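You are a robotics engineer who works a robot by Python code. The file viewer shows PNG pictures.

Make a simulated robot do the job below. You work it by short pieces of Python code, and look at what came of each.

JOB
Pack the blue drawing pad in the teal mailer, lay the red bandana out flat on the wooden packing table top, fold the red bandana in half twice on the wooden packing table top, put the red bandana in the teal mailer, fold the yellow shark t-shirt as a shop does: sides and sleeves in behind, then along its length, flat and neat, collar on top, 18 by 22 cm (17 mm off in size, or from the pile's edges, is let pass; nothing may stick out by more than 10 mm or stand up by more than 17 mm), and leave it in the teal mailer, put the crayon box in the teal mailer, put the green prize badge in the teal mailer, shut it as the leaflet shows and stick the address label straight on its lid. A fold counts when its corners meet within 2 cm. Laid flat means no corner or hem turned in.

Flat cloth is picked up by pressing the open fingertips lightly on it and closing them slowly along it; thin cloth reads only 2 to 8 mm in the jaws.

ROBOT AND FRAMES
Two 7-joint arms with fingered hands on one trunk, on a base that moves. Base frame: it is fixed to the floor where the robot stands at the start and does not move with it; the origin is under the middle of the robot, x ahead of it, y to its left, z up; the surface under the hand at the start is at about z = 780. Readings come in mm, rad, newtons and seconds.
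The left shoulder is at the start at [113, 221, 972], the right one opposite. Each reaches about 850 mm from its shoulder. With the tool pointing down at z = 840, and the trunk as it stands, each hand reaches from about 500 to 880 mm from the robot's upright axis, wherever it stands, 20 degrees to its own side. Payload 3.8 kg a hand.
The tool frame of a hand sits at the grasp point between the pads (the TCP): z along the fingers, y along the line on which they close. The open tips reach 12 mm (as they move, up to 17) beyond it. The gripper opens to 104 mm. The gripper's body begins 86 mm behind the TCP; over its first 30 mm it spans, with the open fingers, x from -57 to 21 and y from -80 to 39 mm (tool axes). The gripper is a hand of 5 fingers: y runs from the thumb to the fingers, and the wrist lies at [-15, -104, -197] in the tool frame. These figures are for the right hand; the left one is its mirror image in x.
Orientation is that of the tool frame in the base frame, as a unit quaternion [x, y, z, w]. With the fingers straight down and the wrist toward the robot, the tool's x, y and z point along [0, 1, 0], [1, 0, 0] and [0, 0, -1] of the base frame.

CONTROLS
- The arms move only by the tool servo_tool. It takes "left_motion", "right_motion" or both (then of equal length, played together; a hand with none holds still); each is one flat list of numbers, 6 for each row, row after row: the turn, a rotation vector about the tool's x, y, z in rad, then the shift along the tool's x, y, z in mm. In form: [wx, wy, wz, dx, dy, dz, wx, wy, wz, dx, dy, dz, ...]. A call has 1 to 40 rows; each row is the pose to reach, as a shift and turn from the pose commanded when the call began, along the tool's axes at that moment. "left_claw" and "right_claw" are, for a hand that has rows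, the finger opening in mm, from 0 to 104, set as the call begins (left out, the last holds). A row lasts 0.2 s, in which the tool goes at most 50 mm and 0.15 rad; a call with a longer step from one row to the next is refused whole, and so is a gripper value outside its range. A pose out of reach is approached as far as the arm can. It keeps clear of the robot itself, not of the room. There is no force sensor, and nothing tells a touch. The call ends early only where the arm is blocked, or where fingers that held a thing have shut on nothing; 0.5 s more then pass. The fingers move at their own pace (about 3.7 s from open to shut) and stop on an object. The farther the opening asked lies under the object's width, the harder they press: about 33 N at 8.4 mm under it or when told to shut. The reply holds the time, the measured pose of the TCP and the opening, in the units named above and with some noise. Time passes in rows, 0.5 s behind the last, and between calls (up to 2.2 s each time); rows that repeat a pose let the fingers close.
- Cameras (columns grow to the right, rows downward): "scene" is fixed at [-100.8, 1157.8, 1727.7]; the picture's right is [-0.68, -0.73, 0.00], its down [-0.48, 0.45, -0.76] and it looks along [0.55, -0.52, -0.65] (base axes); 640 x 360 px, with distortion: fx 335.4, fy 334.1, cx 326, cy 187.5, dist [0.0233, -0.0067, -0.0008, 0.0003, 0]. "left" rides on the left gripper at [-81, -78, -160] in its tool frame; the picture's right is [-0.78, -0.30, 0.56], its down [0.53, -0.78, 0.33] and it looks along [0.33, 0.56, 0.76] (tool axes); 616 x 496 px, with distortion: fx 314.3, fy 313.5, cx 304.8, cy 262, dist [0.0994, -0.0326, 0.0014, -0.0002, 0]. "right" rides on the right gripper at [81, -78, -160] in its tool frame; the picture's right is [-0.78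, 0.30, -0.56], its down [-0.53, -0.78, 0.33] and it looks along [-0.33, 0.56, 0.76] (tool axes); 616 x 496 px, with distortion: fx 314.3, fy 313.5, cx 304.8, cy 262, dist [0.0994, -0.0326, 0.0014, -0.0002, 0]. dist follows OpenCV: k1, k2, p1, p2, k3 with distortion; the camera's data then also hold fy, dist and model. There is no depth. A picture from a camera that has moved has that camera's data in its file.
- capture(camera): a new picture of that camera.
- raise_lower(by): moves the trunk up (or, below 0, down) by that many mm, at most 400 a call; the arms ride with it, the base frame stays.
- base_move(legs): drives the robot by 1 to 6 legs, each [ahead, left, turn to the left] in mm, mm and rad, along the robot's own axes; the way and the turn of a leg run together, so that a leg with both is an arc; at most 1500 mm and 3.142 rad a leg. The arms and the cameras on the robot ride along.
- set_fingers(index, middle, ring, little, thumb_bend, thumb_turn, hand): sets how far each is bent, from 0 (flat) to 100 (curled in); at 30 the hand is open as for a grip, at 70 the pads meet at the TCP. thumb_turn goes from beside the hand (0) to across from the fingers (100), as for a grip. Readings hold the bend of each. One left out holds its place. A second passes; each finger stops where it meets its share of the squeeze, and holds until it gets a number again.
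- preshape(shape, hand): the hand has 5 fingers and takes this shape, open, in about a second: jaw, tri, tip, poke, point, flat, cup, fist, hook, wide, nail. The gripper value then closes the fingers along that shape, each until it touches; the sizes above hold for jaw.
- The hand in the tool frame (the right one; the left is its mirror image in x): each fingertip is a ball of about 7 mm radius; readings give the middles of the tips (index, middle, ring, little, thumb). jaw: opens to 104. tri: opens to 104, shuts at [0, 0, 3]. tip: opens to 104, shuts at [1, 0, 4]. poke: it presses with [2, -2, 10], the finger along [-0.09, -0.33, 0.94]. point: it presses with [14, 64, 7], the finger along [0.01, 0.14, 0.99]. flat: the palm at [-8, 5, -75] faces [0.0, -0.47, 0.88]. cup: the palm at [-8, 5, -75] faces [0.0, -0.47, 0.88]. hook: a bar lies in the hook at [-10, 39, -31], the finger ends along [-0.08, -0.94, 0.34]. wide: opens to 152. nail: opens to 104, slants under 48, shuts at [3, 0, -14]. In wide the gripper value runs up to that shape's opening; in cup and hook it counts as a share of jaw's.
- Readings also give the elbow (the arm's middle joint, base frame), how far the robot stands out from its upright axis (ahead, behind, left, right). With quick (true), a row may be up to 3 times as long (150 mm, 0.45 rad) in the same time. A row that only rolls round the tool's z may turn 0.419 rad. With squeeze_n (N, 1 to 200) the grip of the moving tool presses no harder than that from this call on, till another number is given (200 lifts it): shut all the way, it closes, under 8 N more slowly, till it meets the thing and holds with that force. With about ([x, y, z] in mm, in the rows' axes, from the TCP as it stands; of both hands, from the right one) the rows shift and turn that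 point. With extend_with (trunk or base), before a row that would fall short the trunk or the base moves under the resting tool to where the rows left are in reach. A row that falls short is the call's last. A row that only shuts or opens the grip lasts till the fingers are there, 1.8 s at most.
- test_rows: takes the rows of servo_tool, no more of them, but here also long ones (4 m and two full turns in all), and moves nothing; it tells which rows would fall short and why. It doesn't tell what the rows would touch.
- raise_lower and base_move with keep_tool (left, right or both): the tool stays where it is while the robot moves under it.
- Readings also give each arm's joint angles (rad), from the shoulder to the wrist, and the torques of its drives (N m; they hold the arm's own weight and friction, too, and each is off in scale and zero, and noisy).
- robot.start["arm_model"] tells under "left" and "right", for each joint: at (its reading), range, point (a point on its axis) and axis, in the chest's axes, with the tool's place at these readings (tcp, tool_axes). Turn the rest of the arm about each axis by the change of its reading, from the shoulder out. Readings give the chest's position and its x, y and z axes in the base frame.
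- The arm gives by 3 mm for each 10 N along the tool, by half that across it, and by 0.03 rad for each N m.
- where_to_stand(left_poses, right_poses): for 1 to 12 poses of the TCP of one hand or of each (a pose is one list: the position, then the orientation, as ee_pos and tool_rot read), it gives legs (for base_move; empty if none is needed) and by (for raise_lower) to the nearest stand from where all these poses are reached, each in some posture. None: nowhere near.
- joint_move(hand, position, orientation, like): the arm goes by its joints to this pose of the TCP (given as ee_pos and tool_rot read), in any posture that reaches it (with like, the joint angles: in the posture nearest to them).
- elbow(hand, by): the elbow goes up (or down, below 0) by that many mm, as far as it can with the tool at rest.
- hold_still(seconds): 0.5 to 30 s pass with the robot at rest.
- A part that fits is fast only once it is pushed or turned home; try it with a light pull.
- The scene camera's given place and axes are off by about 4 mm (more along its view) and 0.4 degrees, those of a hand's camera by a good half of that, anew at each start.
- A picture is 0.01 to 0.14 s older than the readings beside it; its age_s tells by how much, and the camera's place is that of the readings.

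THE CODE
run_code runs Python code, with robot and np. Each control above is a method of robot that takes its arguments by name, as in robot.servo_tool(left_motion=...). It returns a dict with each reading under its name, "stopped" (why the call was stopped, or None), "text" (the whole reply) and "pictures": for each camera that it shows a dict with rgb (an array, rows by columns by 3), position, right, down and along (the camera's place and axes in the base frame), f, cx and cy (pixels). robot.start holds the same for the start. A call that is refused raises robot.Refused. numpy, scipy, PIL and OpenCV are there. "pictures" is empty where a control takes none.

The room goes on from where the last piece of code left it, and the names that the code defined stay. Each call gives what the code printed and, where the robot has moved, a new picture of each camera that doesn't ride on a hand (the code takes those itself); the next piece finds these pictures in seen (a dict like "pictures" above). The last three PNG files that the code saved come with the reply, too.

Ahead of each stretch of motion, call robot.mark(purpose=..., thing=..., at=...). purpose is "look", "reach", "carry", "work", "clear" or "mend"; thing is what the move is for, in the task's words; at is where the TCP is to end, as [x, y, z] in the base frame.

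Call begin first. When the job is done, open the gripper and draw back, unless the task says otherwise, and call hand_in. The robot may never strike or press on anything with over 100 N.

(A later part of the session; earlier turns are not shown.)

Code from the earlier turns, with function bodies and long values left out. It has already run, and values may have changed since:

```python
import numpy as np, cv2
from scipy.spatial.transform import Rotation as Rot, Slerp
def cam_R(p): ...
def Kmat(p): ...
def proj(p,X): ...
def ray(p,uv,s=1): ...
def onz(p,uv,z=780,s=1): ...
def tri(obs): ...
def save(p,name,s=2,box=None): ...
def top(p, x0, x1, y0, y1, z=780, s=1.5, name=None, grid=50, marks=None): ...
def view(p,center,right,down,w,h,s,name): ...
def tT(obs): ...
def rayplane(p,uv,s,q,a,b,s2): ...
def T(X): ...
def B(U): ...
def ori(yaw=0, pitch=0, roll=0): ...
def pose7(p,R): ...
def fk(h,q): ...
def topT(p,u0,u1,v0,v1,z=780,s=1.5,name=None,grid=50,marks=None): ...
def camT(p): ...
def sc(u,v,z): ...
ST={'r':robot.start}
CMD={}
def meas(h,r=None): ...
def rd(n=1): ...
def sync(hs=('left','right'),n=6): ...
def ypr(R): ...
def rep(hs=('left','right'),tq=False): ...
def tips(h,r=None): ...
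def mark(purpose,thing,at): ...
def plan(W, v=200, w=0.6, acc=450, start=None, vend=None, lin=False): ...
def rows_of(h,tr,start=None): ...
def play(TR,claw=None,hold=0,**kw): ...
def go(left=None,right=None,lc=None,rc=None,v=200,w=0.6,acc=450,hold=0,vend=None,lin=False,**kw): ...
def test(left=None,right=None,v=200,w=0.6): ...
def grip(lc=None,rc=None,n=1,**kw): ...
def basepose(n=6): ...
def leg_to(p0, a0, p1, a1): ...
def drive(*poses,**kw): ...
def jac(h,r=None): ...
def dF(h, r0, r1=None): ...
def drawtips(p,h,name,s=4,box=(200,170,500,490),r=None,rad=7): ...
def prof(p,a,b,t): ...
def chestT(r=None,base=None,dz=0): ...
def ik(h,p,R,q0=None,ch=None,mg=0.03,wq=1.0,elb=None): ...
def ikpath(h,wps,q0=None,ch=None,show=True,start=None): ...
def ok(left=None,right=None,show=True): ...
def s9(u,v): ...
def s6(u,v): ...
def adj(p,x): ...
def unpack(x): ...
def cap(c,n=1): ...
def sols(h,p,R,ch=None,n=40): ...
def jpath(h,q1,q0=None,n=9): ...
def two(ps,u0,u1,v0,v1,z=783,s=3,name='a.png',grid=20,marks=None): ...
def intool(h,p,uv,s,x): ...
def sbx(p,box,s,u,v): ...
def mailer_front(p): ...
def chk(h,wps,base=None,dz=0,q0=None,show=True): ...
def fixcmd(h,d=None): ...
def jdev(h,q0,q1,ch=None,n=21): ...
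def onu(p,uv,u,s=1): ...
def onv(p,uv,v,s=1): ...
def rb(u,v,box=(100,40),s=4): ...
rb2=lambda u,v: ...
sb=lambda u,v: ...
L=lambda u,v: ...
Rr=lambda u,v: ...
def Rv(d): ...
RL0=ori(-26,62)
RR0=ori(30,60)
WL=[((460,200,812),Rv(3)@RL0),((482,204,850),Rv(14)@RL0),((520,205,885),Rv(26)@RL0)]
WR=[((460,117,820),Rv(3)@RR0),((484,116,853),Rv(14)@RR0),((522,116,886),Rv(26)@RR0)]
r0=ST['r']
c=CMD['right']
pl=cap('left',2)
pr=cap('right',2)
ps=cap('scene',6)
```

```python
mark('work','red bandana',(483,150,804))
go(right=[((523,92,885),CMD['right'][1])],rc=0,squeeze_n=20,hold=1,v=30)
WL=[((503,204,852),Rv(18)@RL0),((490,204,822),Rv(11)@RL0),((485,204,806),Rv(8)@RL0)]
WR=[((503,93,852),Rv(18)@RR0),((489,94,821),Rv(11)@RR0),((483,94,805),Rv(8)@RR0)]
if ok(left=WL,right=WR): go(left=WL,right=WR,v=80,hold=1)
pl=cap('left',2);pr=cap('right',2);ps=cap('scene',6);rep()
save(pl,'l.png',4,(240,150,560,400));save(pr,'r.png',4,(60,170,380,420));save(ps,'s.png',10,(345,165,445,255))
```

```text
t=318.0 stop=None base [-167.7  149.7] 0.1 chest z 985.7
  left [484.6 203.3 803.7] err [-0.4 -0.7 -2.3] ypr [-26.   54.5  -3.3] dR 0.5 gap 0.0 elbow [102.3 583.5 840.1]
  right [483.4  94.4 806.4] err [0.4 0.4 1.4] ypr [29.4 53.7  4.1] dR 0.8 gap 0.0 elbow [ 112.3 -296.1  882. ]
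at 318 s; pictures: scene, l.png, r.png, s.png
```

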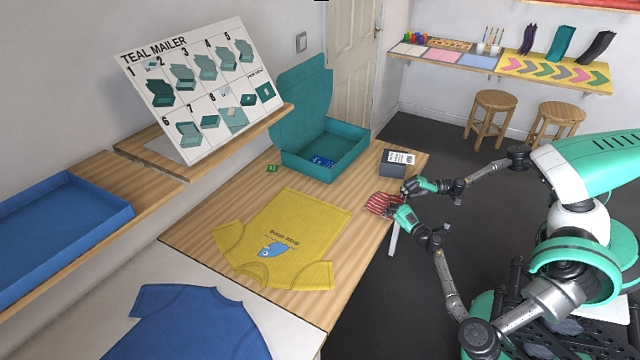

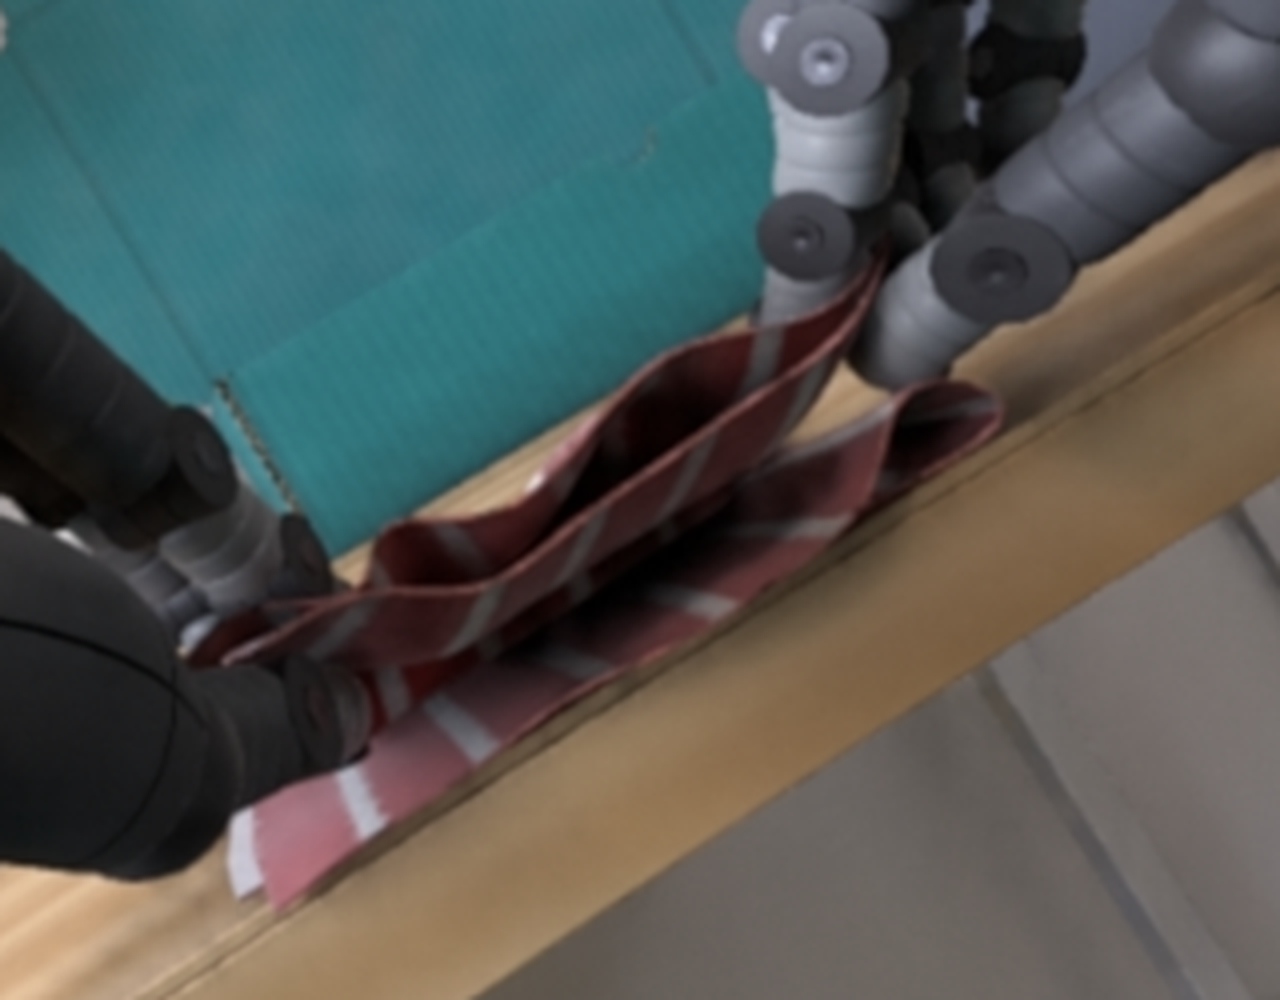

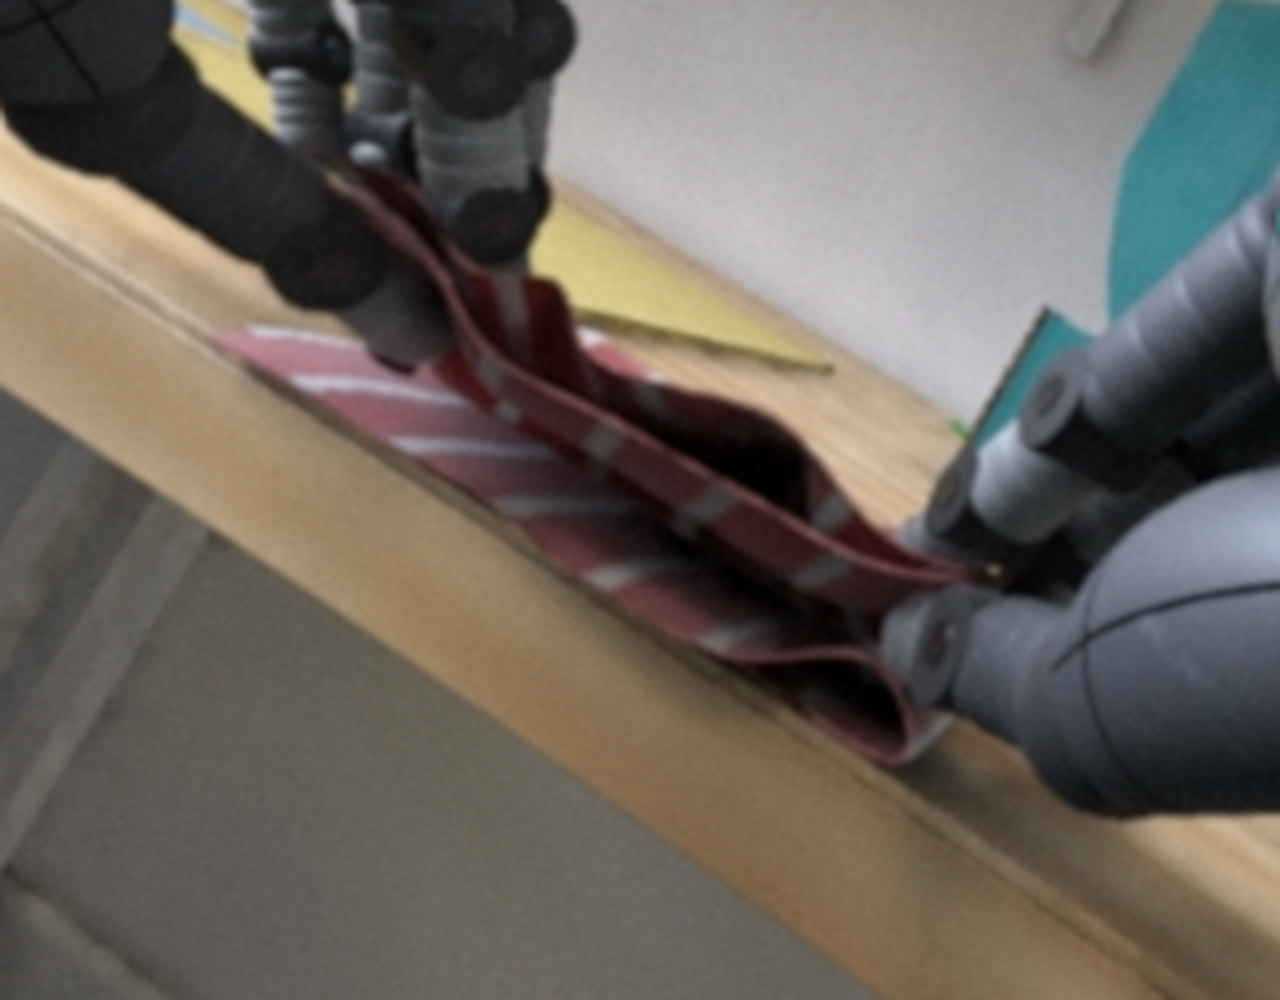

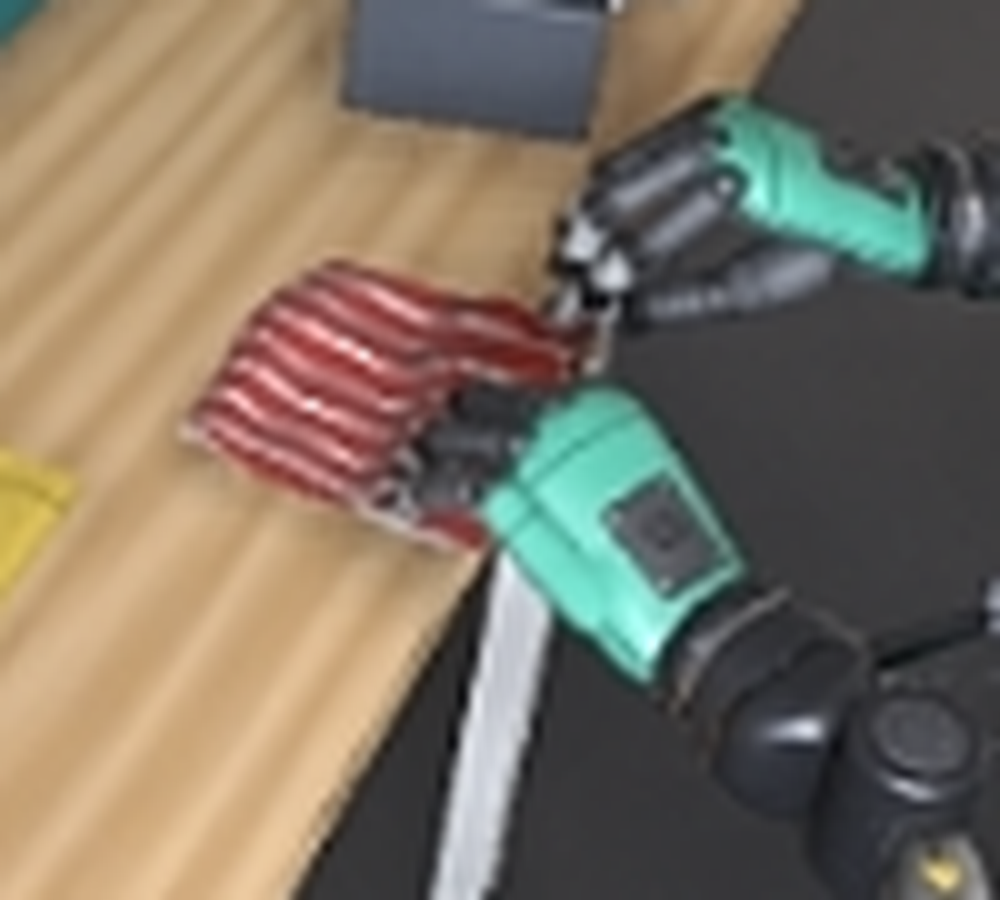

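```python
mark('clear','red bandana',(440,150,810))
Rl=CMD['left'][1];Rr_=CMD['right'][1]
WL=[((483,207,811),Rl),((474,215,813),Rl),((450,232,812),Rl)];WR=[((481,91,812),Rr_),((472,84,814),Rr_),((450,68,813),Rr_)]
go(left=WL,right=WR,lc=28,rc=28,v=28,acc=40)
WL=[((445,240,850),ori(-24,45)),((490,245,905),ori(-20,22))];WR=[((445,60,850),ori(26,45)),((490,50,905),ori(20,22))]
if ok(left=WL,right=WR): go(left=WL,right=WR,v=160)
pl=cap('left',3);pr=cap('right',3);ps=cap('scene',6);rep()
save(pl,'l.png',4,(330,240,616,496));save(ps,'s.png',10,(345,165,445,255))
two([pl,pr],430,640,50,270,788,3,'t.png',50,[])
```

```text
t=323.8 stop=None base [-167.8  149.7] 0.1 chest z 985.0
  left [489.6 243.9 903.6] err [-0.4 -1.1 -1.4] ypr [-20.3  21.8   0.1] dR 0.4 gap 30.2 elbow [154.4 578.4 963. ]
  right [490.1  49.1 907. ] err [ 0.1 -0.9  2. ] ypr [19.7 22.5  0.2] dR 0.7 gap 28.0 elbow [ 141.3 -287.6 1005.8]
at 324 s; pictures: scene, s.png, t.png, t.png
```

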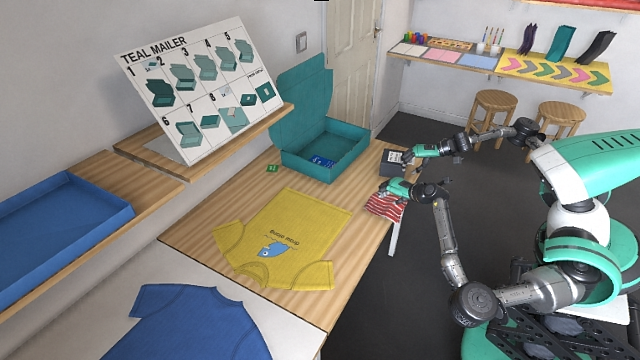

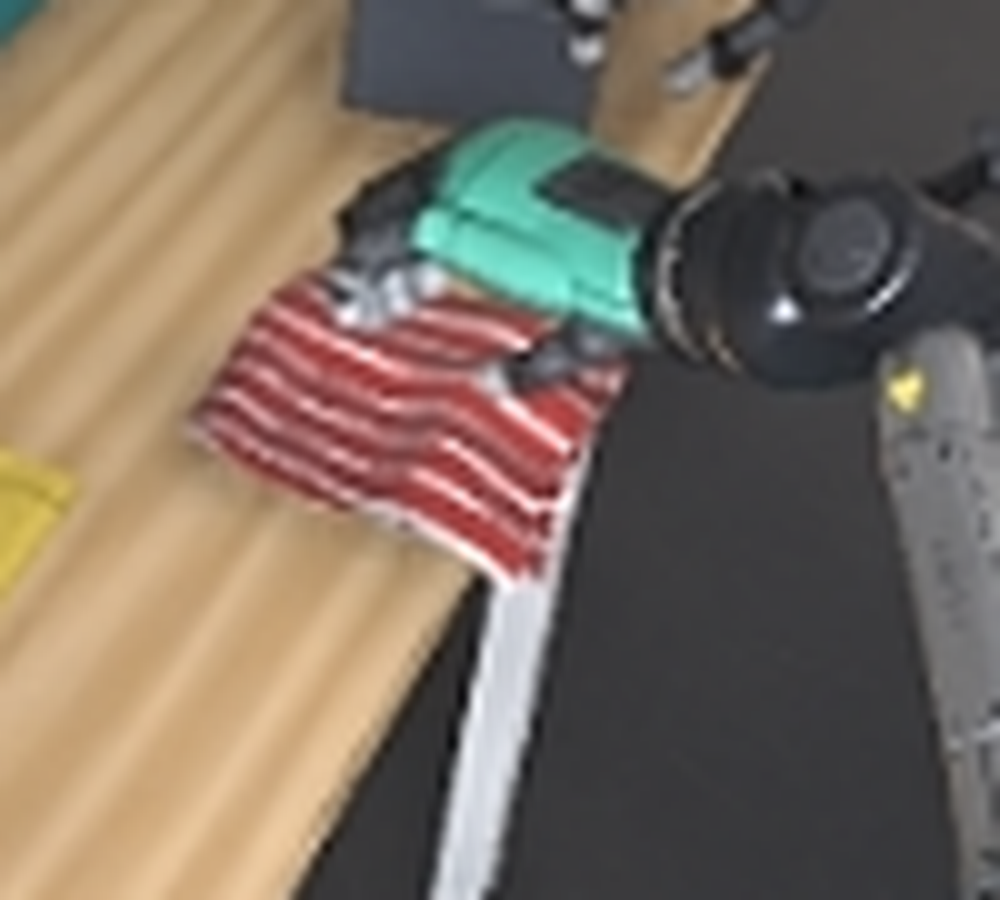

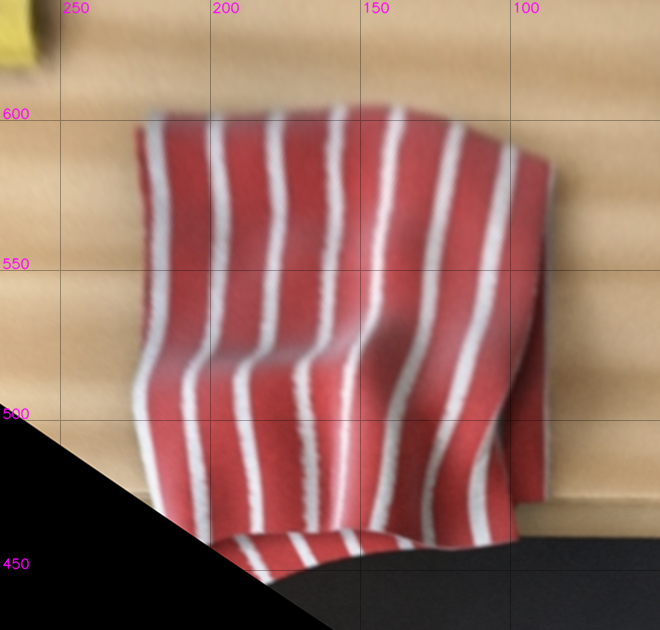

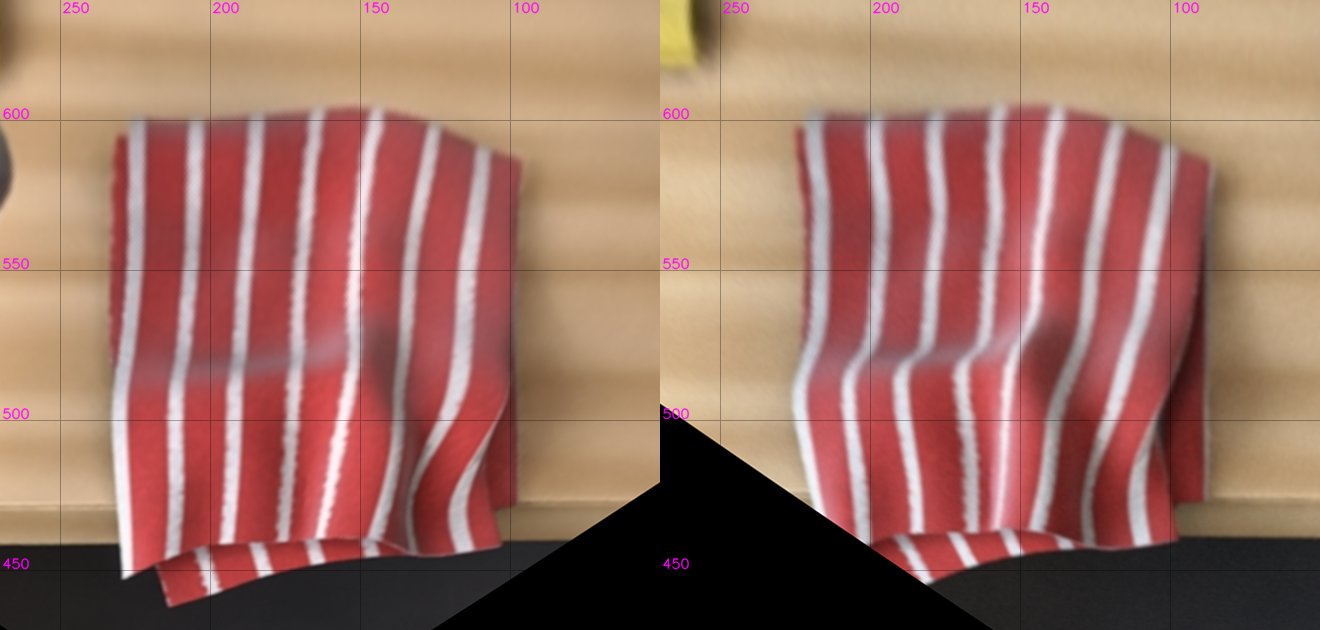

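```python
save(pl,'l.png',5,(380,290,616,496));save(pr,'r.png',5,(0,290,236,496))
```

```text
at 324 s; pictures: l.png, r.png
```

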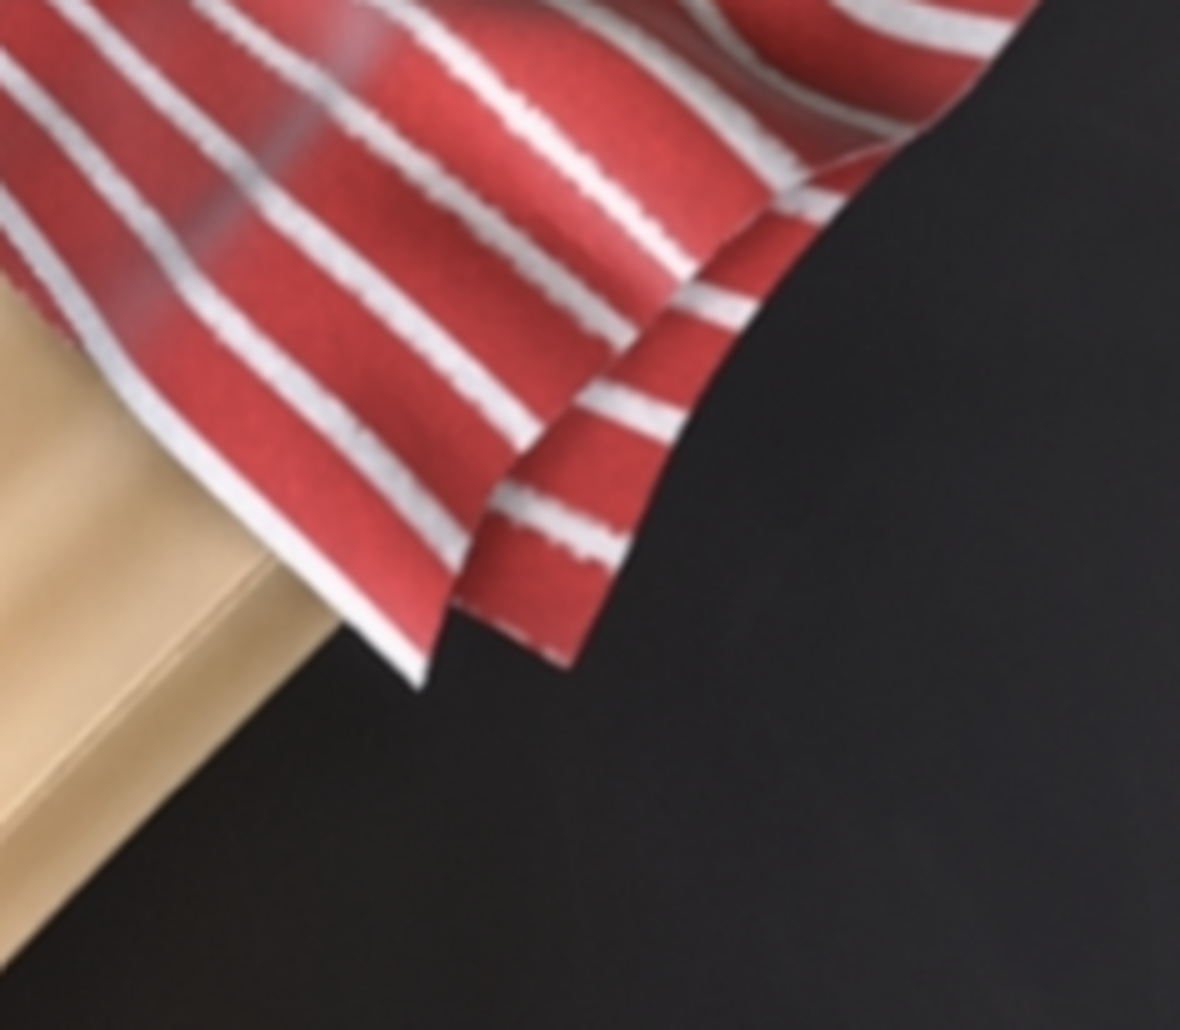

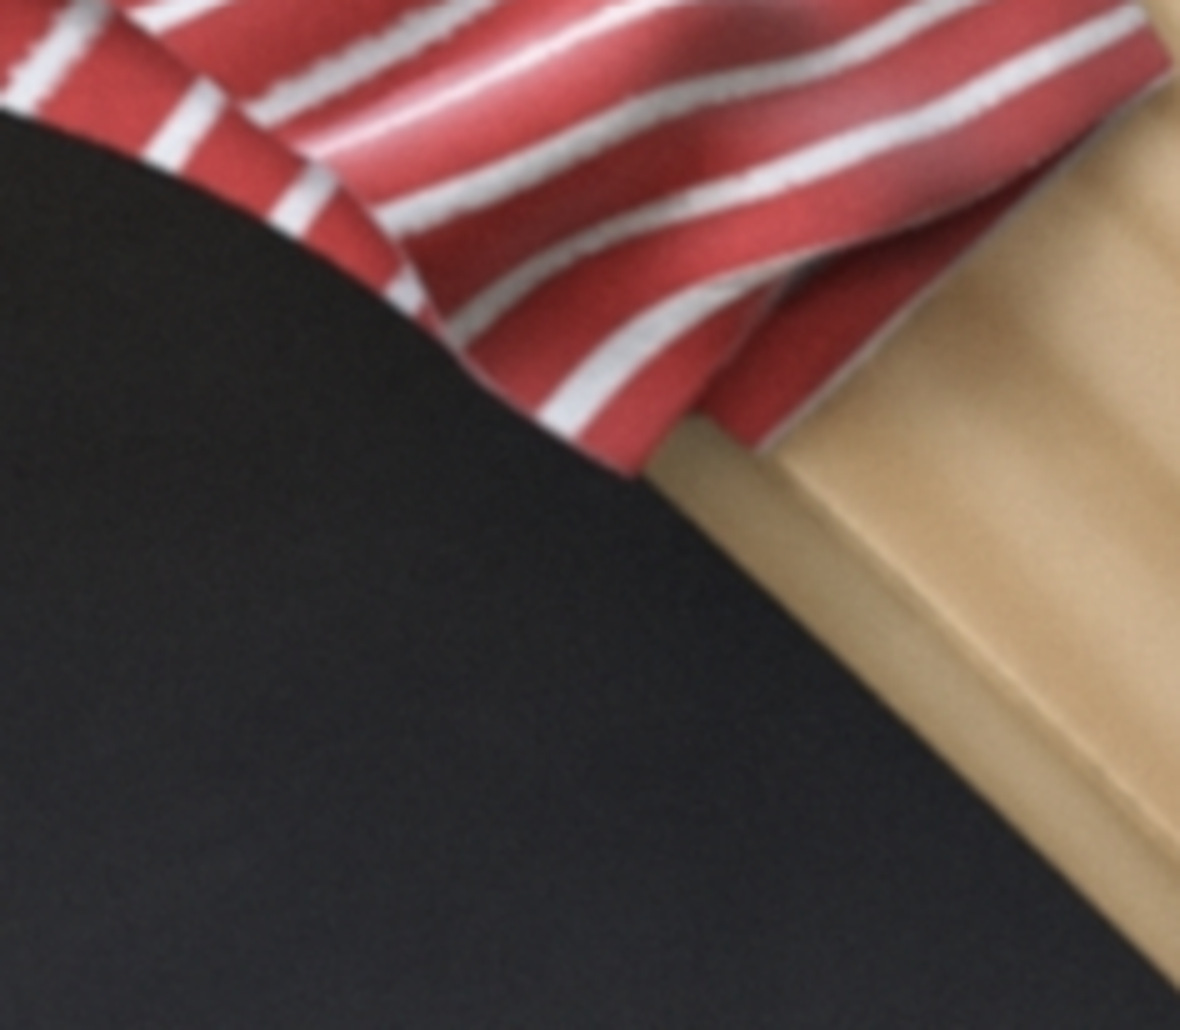

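```python
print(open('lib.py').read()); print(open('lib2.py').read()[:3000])
ps=cap('scene',3) if True else None
print(type(ps))
```

```text
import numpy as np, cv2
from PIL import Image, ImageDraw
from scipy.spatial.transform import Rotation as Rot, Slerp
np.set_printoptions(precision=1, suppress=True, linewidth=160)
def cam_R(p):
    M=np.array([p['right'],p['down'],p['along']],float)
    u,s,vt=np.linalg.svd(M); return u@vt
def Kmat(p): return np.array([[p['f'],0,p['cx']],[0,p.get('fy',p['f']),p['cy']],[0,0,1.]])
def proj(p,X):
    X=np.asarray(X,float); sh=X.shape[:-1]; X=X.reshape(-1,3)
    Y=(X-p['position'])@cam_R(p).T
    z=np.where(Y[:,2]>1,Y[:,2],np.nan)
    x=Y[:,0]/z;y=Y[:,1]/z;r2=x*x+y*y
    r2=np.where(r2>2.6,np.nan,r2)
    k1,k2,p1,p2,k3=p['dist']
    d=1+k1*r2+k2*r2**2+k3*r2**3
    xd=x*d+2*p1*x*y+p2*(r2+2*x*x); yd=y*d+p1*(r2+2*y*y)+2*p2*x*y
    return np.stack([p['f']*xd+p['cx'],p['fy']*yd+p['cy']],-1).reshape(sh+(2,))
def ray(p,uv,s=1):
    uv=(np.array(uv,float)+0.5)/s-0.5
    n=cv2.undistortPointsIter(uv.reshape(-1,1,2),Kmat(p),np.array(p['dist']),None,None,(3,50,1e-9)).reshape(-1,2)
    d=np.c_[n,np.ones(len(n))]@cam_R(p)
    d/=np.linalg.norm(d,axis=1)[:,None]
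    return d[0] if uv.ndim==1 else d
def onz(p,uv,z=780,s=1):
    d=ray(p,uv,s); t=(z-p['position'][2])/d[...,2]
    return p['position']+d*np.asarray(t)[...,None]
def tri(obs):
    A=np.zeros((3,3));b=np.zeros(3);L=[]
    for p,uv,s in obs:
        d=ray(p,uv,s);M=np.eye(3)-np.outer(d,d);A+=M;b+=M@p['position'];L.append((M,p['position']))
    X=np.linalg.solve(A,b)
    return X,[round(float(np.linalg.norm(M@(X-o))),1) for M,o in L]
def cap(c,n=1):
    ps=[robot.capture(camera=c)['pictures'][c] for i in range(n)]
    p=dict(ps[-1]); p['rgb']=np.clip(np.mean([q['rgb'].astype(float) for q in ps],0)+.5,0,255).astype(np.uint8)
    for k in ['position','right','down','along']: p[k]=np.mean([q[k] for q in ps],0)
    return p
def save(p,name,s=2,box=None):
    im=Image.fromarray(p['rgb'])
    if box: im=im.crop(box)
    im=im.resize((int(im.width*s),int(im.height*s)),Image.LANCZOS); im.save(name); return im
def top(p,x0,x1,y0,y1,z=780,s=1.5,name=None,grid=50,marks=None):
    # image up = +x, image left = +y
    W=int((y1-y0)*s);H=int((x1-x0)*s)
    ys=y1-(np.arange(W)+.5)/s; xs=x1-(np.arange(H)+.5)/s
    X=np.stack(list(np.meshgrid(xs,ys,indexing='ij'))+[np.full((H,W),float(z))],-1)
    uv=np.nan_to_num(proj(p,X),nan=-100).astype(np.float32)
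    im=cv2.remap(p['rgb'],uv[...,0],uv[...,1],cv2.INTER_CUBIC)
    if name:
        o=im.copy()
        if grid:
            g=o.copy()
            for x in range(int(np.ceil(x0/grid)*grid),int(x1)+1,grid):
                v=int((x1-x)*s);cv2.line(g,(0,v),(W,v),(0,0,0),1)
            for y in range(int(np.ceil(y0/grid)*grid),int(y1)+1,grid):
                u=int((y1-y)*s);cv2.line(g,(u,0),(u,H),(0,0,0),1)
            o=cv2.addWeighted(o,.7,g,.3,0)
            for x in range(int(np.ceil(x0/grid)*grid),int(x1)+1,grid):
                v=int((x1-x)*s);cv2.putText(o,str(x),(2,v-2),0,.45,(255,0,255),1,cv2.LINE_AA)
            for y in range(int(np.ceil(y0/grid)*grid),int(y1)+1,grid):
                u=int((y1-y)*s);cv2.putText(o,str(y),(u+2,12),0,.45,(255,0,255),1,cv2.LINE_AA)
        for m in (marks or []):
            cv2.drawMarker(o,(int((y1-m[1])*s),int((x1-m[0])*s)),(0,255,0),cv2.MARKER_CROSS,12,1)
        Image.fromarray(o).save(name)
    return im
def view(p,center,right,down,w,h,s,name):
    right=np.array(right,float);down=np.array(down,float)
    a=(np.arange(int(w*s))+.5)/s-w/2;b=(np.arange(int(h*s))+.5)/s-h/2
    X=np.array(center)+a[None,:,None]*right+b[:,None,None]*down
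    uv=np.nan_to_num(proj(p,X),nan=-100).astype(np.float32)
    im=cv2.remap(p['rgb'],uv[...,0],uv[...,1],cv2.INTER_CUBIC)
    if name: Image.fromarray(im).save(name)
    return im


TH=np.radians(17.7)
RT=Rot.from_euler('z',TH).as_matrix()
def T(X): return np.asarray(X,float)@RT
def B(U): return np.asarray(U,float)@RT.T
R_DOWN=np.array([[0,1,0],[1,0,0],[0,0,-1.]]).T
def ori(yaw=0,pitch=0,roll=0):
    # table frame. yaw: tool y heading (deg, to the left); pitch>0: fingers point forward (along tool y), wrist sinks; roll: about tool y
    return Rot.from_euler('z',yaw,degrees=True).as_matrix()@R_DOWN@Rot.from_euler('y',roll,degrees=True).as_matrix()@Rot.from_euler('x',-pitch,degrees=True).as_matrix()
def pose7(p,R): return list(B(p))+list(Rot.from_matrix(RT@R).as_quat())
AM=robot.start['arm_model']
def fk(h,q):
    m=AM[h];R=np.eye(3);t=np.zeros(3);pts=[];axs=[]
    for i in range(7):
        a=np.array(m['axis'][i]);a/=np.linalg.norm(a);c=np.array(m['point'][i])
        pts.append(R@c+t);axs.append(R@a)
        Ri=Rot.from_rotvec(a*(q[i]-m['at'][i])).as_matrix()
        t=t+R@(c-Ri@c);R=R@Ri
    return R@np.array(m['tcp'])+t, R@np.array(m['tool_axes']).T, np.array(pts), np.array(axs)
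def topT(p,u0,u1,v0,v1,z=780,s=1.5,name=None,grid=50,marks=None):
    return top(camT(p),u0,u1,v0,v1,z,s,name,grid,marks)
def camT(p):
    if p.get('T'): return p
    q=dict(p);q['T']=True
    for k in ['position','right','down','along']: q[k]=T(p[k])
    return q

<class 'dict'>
at 324 s; pictures: none, as the robot has not moved
```

```python
ps=cap('scene',4);pl=cap('left',3);pr=cap('right',3)
save(ps,'s.png',2);save(pl,'l.png',1.6);save(pr,'r.png',1.6)
sync();rep(tq=True)
```

```text
t=323.8 stop=None base [-167.8  149.7] 0.1 chest z 985.0
  left [489.6 243.9 903.6] err [0. 0. 0.] ypr [-20.3  21.8   0.1] dR 0.0 gap 30.2 elbow [154.4 578.4 963. ]
     q [1.87, 0.88, -1.25, 1.94, 0.92, -1.05, 0.81] tq [13.81, -0.1, 7.79, 0.32, -0.8, 0.85, 0.06] bend [59.0, 59.0, 59.0, 59.0, 58.0, 100.0]
  right [490.1  49.1 907. ] err [0. 0. 0.] ypr [19.7 22.5  0.2] dR 0.0 gap 28.0 elbow [ 141.3 -287.6 1005.8]
     q [2.12, 0.94, -1.54, 1.96, 0.98, -0.93, 0.92] tq [12.57, -0.25, 8.87, 0.0, -0.68, 0.83, 0.1] bend [59.0, 59.0, 59.0, 59.0, 59.0, 100.0]
at 324 s; pictures: s.png, l.png, r.png
```

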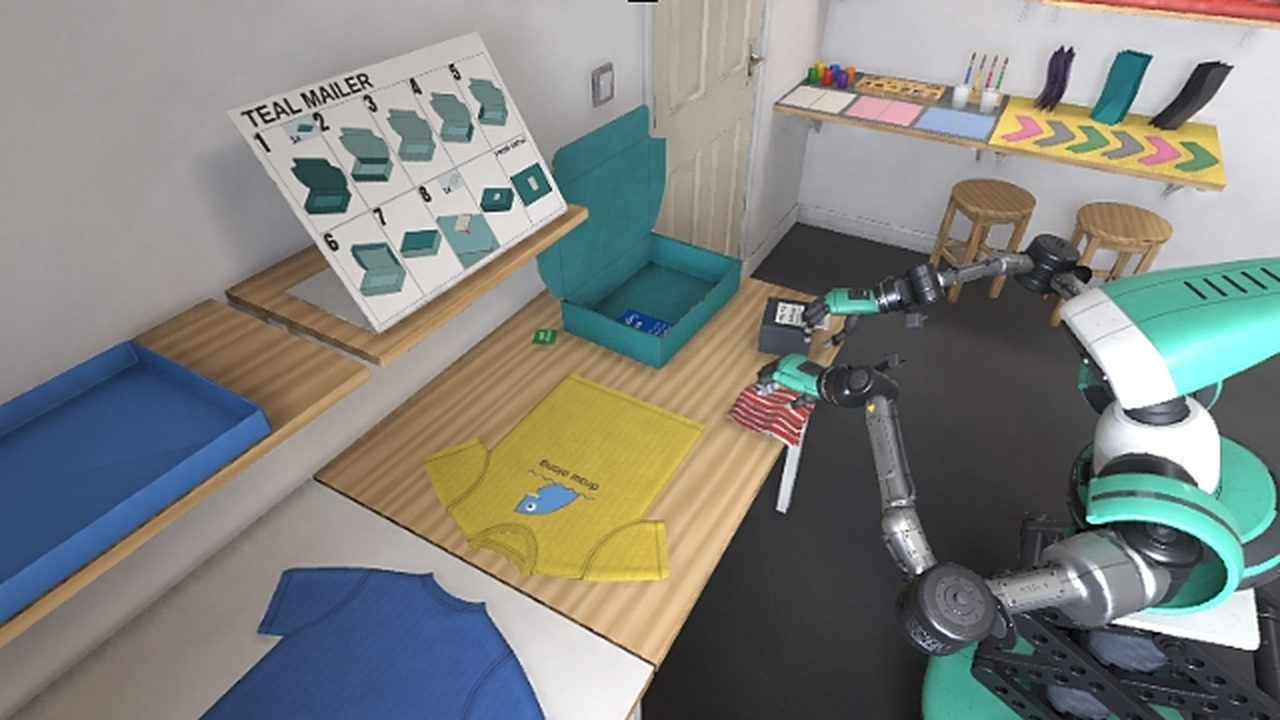

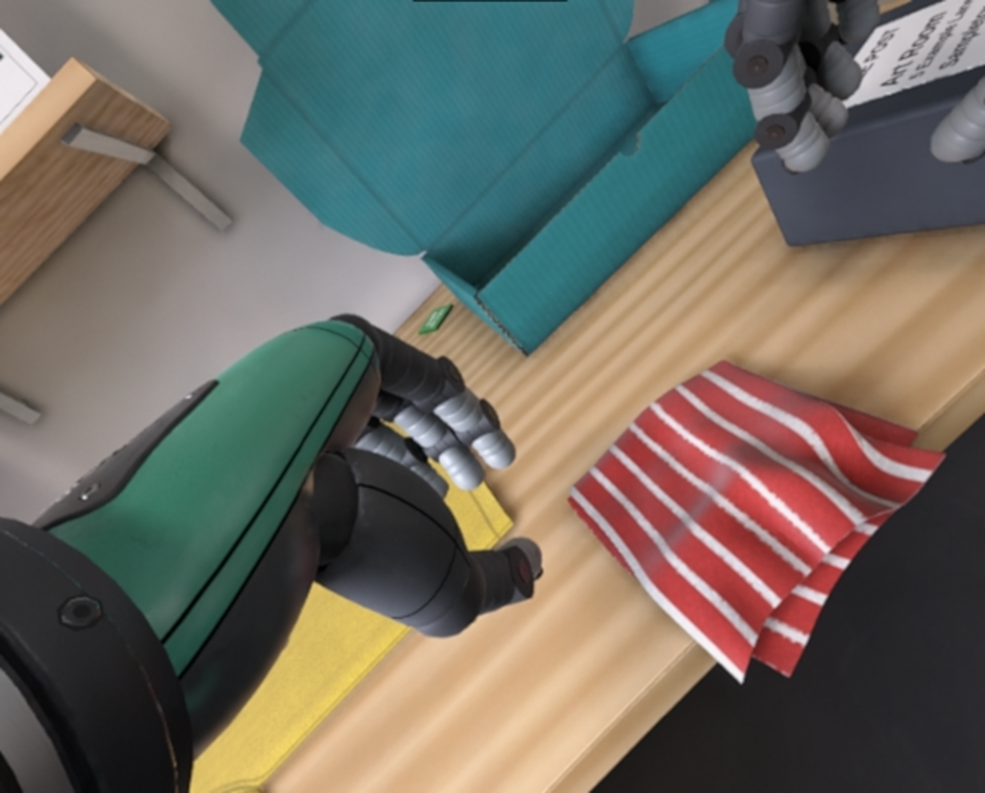

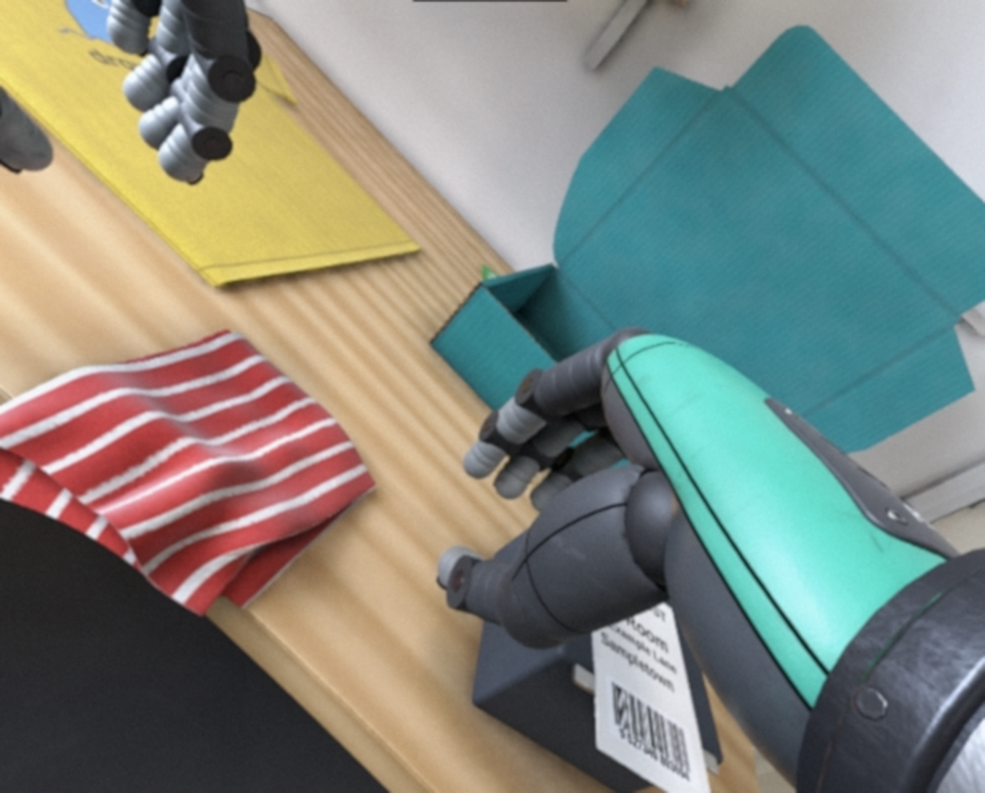

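```python
save(pl,'l.png',4,(340,210,610,440));save(pr,'r.png',4,(0,190,250,400))
two([pl,pr],410,630,60,260,783,3,'a.png',20,None)
```

```text
at 324 s; pictures: r.png, t.png, a.png
```

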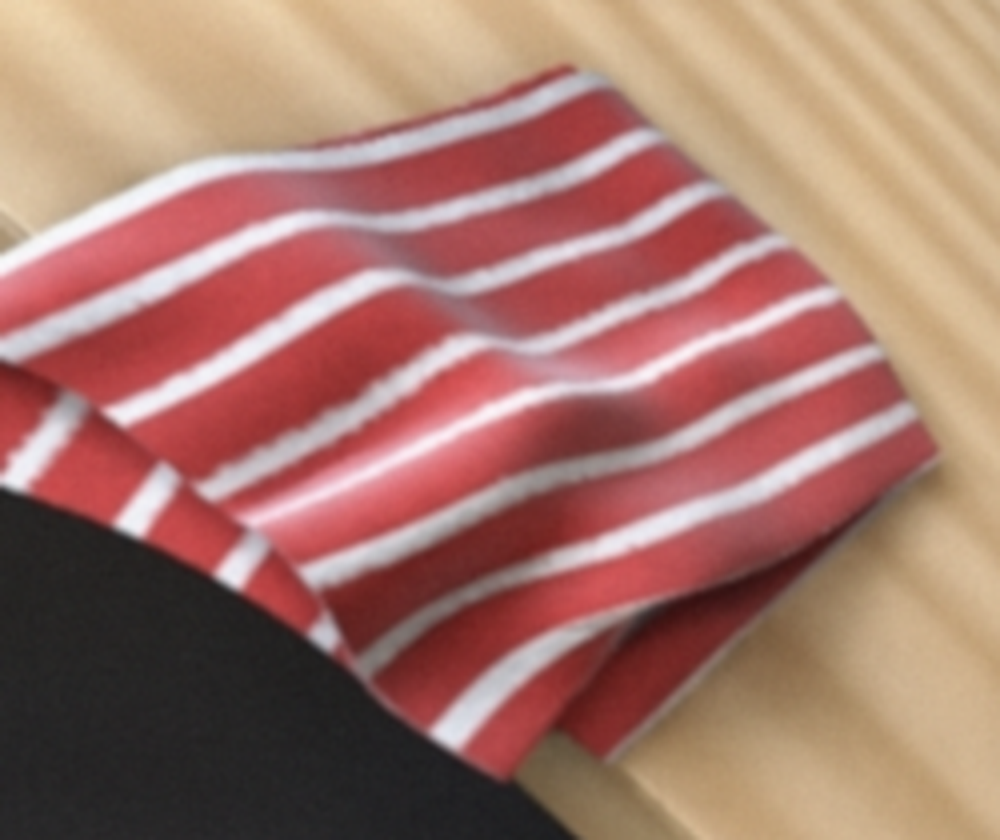

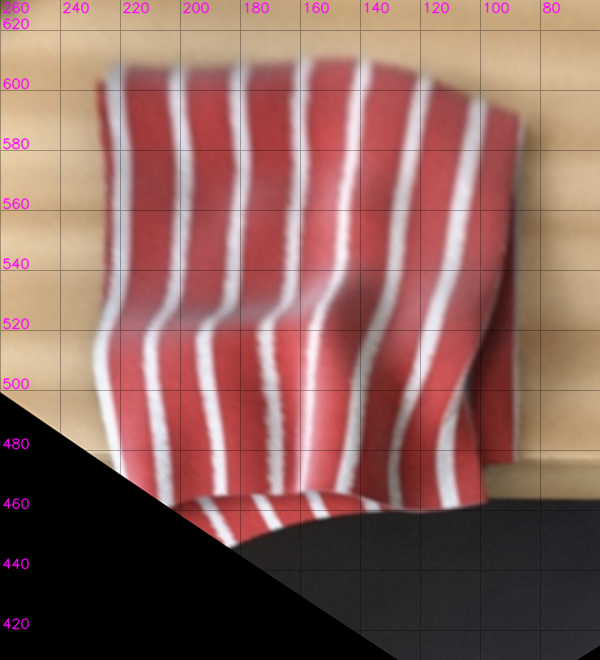

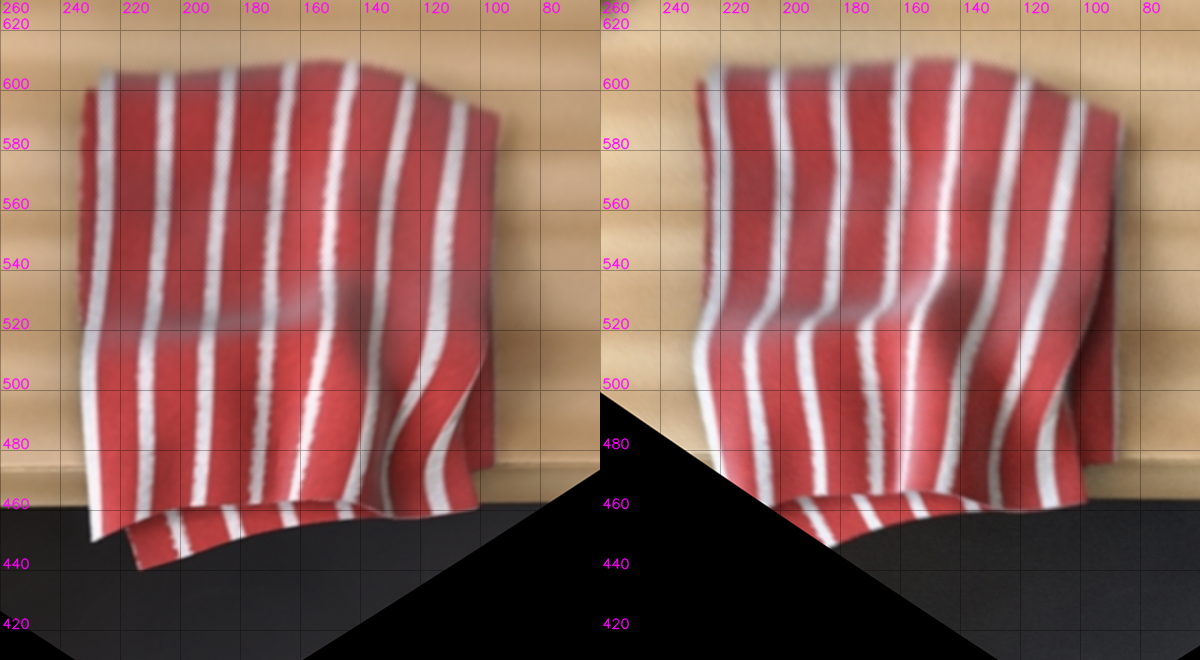

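```python
RLp=ori(-15,62);RRp=ori(38,60)
L=[((440,225,850),ori(-17,45)),((422,217,786),RLp)]
Rr=[((452,80,855),ori(30,44)),((440,92,791),RRp)]
print(ok(L+[((460,207,785),RLp)],Rr+[((466,112,790),RRp)]))
print(chk('left',L+[((460,207,785),RLp)]) , chk('right',Rr+[((466,112,790),RRp)]))
```

```text
True
left None [0.0, 0.0, 0.0] [1.24, 0.86, -1.4, 2.08, -0.84, -0.98, 1.81] [111.3 574.2 836.5]
right None [0.0, 0.0, 0.0] [1.35, 0.97, -1.41, 1.97, -1.14, -0.46, 2.28] [ 107.  -294.8  868.4]
(array([ 1.2,  0.9, -1.4,  2.1, -0.8, -1. ,  1.8]), 0.0) (array([ 1.4,  1. , -1.4,  2. , -1.1, -0.5,  2.3]), 0.0)
at 324 s; pictures: scene
```

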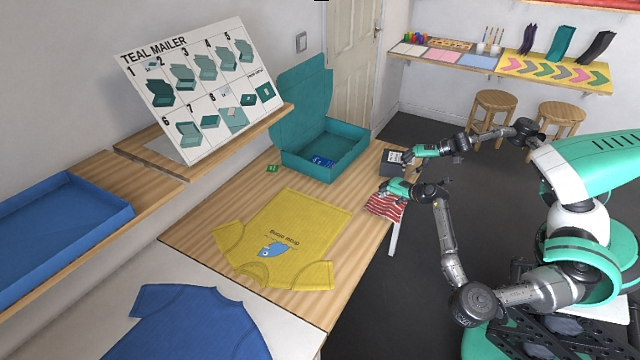

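```python
mark('mend','red bandana',(422,217,786))
go(L,Rr,lc=54,rc=44,v=160,w=0.6);rep()
pl=cap('left',3);pr=cap('right',3)
save(pl,'l.png',1.6);save(pr,'r.png',1.6)
```

```text
t=325.9 stop=None base [-167.8  149.7] 0.1 chest z 985.8
  left [422.6 217.1 786.4] err [0.6 0.1 0.4] ypr [-14.5  62.1   0.1] dR 0.5 gap 53.1 elbow [ 91.6 590.3 839.9]
  right [439.4  92.2 790.3] err [-0.6  0.2 -0.7] ypr [37.8 59.9  0. ] dR 0.2 gap 43.3 elbow [  64.4 -308.2  845.1]
at 326 s; pictures: scene, l.png, r.png
```

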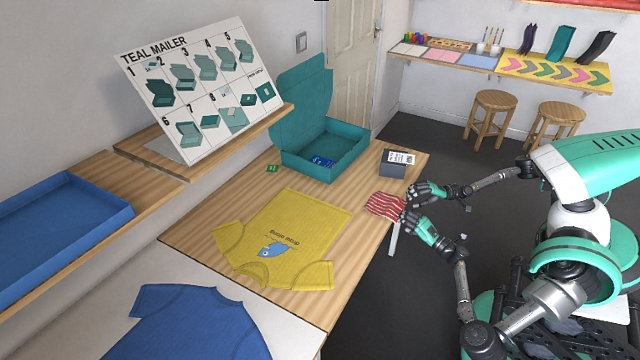

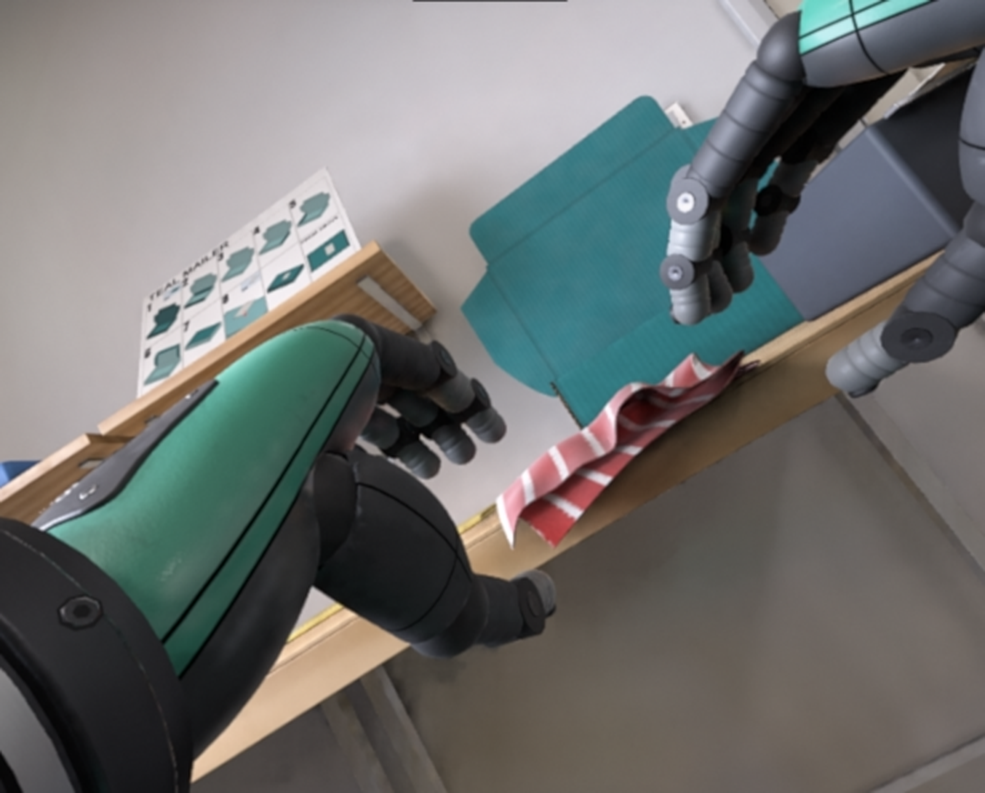

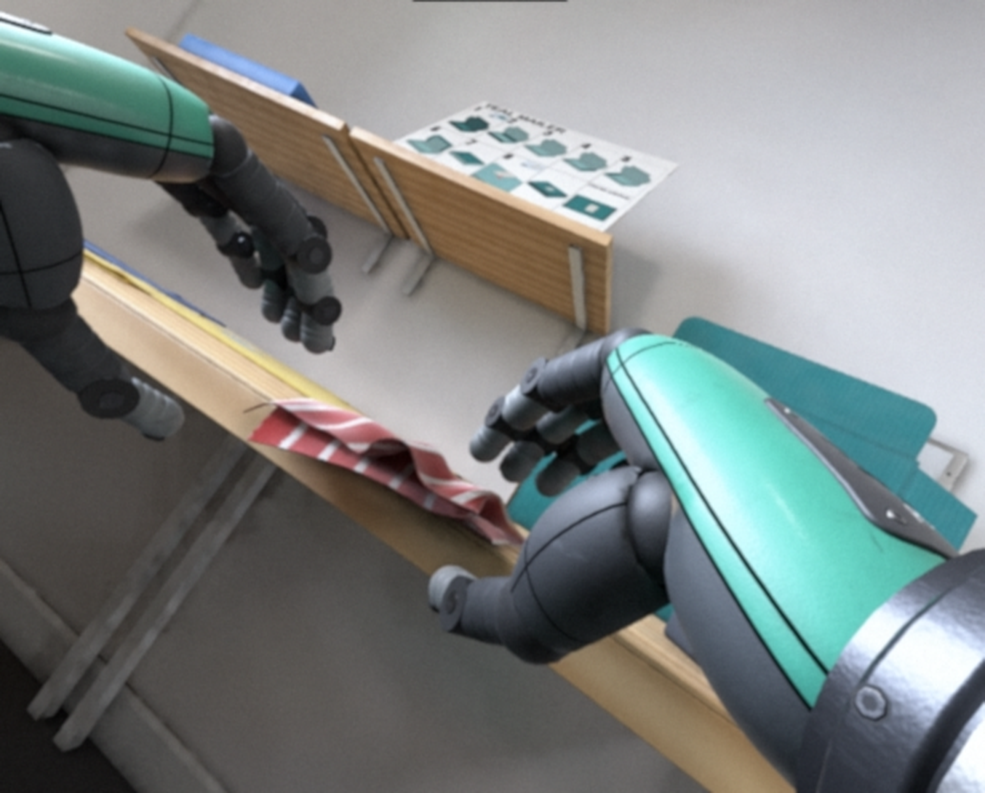

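```python
save(pl,'l.png',5,(300,200,500,360));save(pr,'r.png',5,(140,230,340,360))
print(tT([(pl,(553,546),1.6),(pr,(250,440),1.6)]),tT([(pl,(513,549),1.6),(pr,(245,411),1.6)]),tT([(pl,(745,351),1.6),(pr,(497,545),1.6)]))
print(tips('left'),tips('right'))
```

```text
(array([464.5, 213.6, 756.8]), [2.0, 2.0]) (array([471.8, 231.6, 764.8]), [1.4, 1.4]) (array([483.6,  88.5, 782.7]), [5.6, 5.6])
[[440.4 206.9 814.6]
 [444.5 223.2 814.7]
 [445.4 239.4 817.5]
 [439.9 257.4 825. ]
 [408.8 220.6 753.7]] [[449.8 108.1 814. ]
 [460.1  93.7 813.9]
 [467.4  79.4 816.7]
 [470.1  61.4 823. ]
 [429.6  84.8 762.4]]
at 326 s; pictures: l.png, r.png
```

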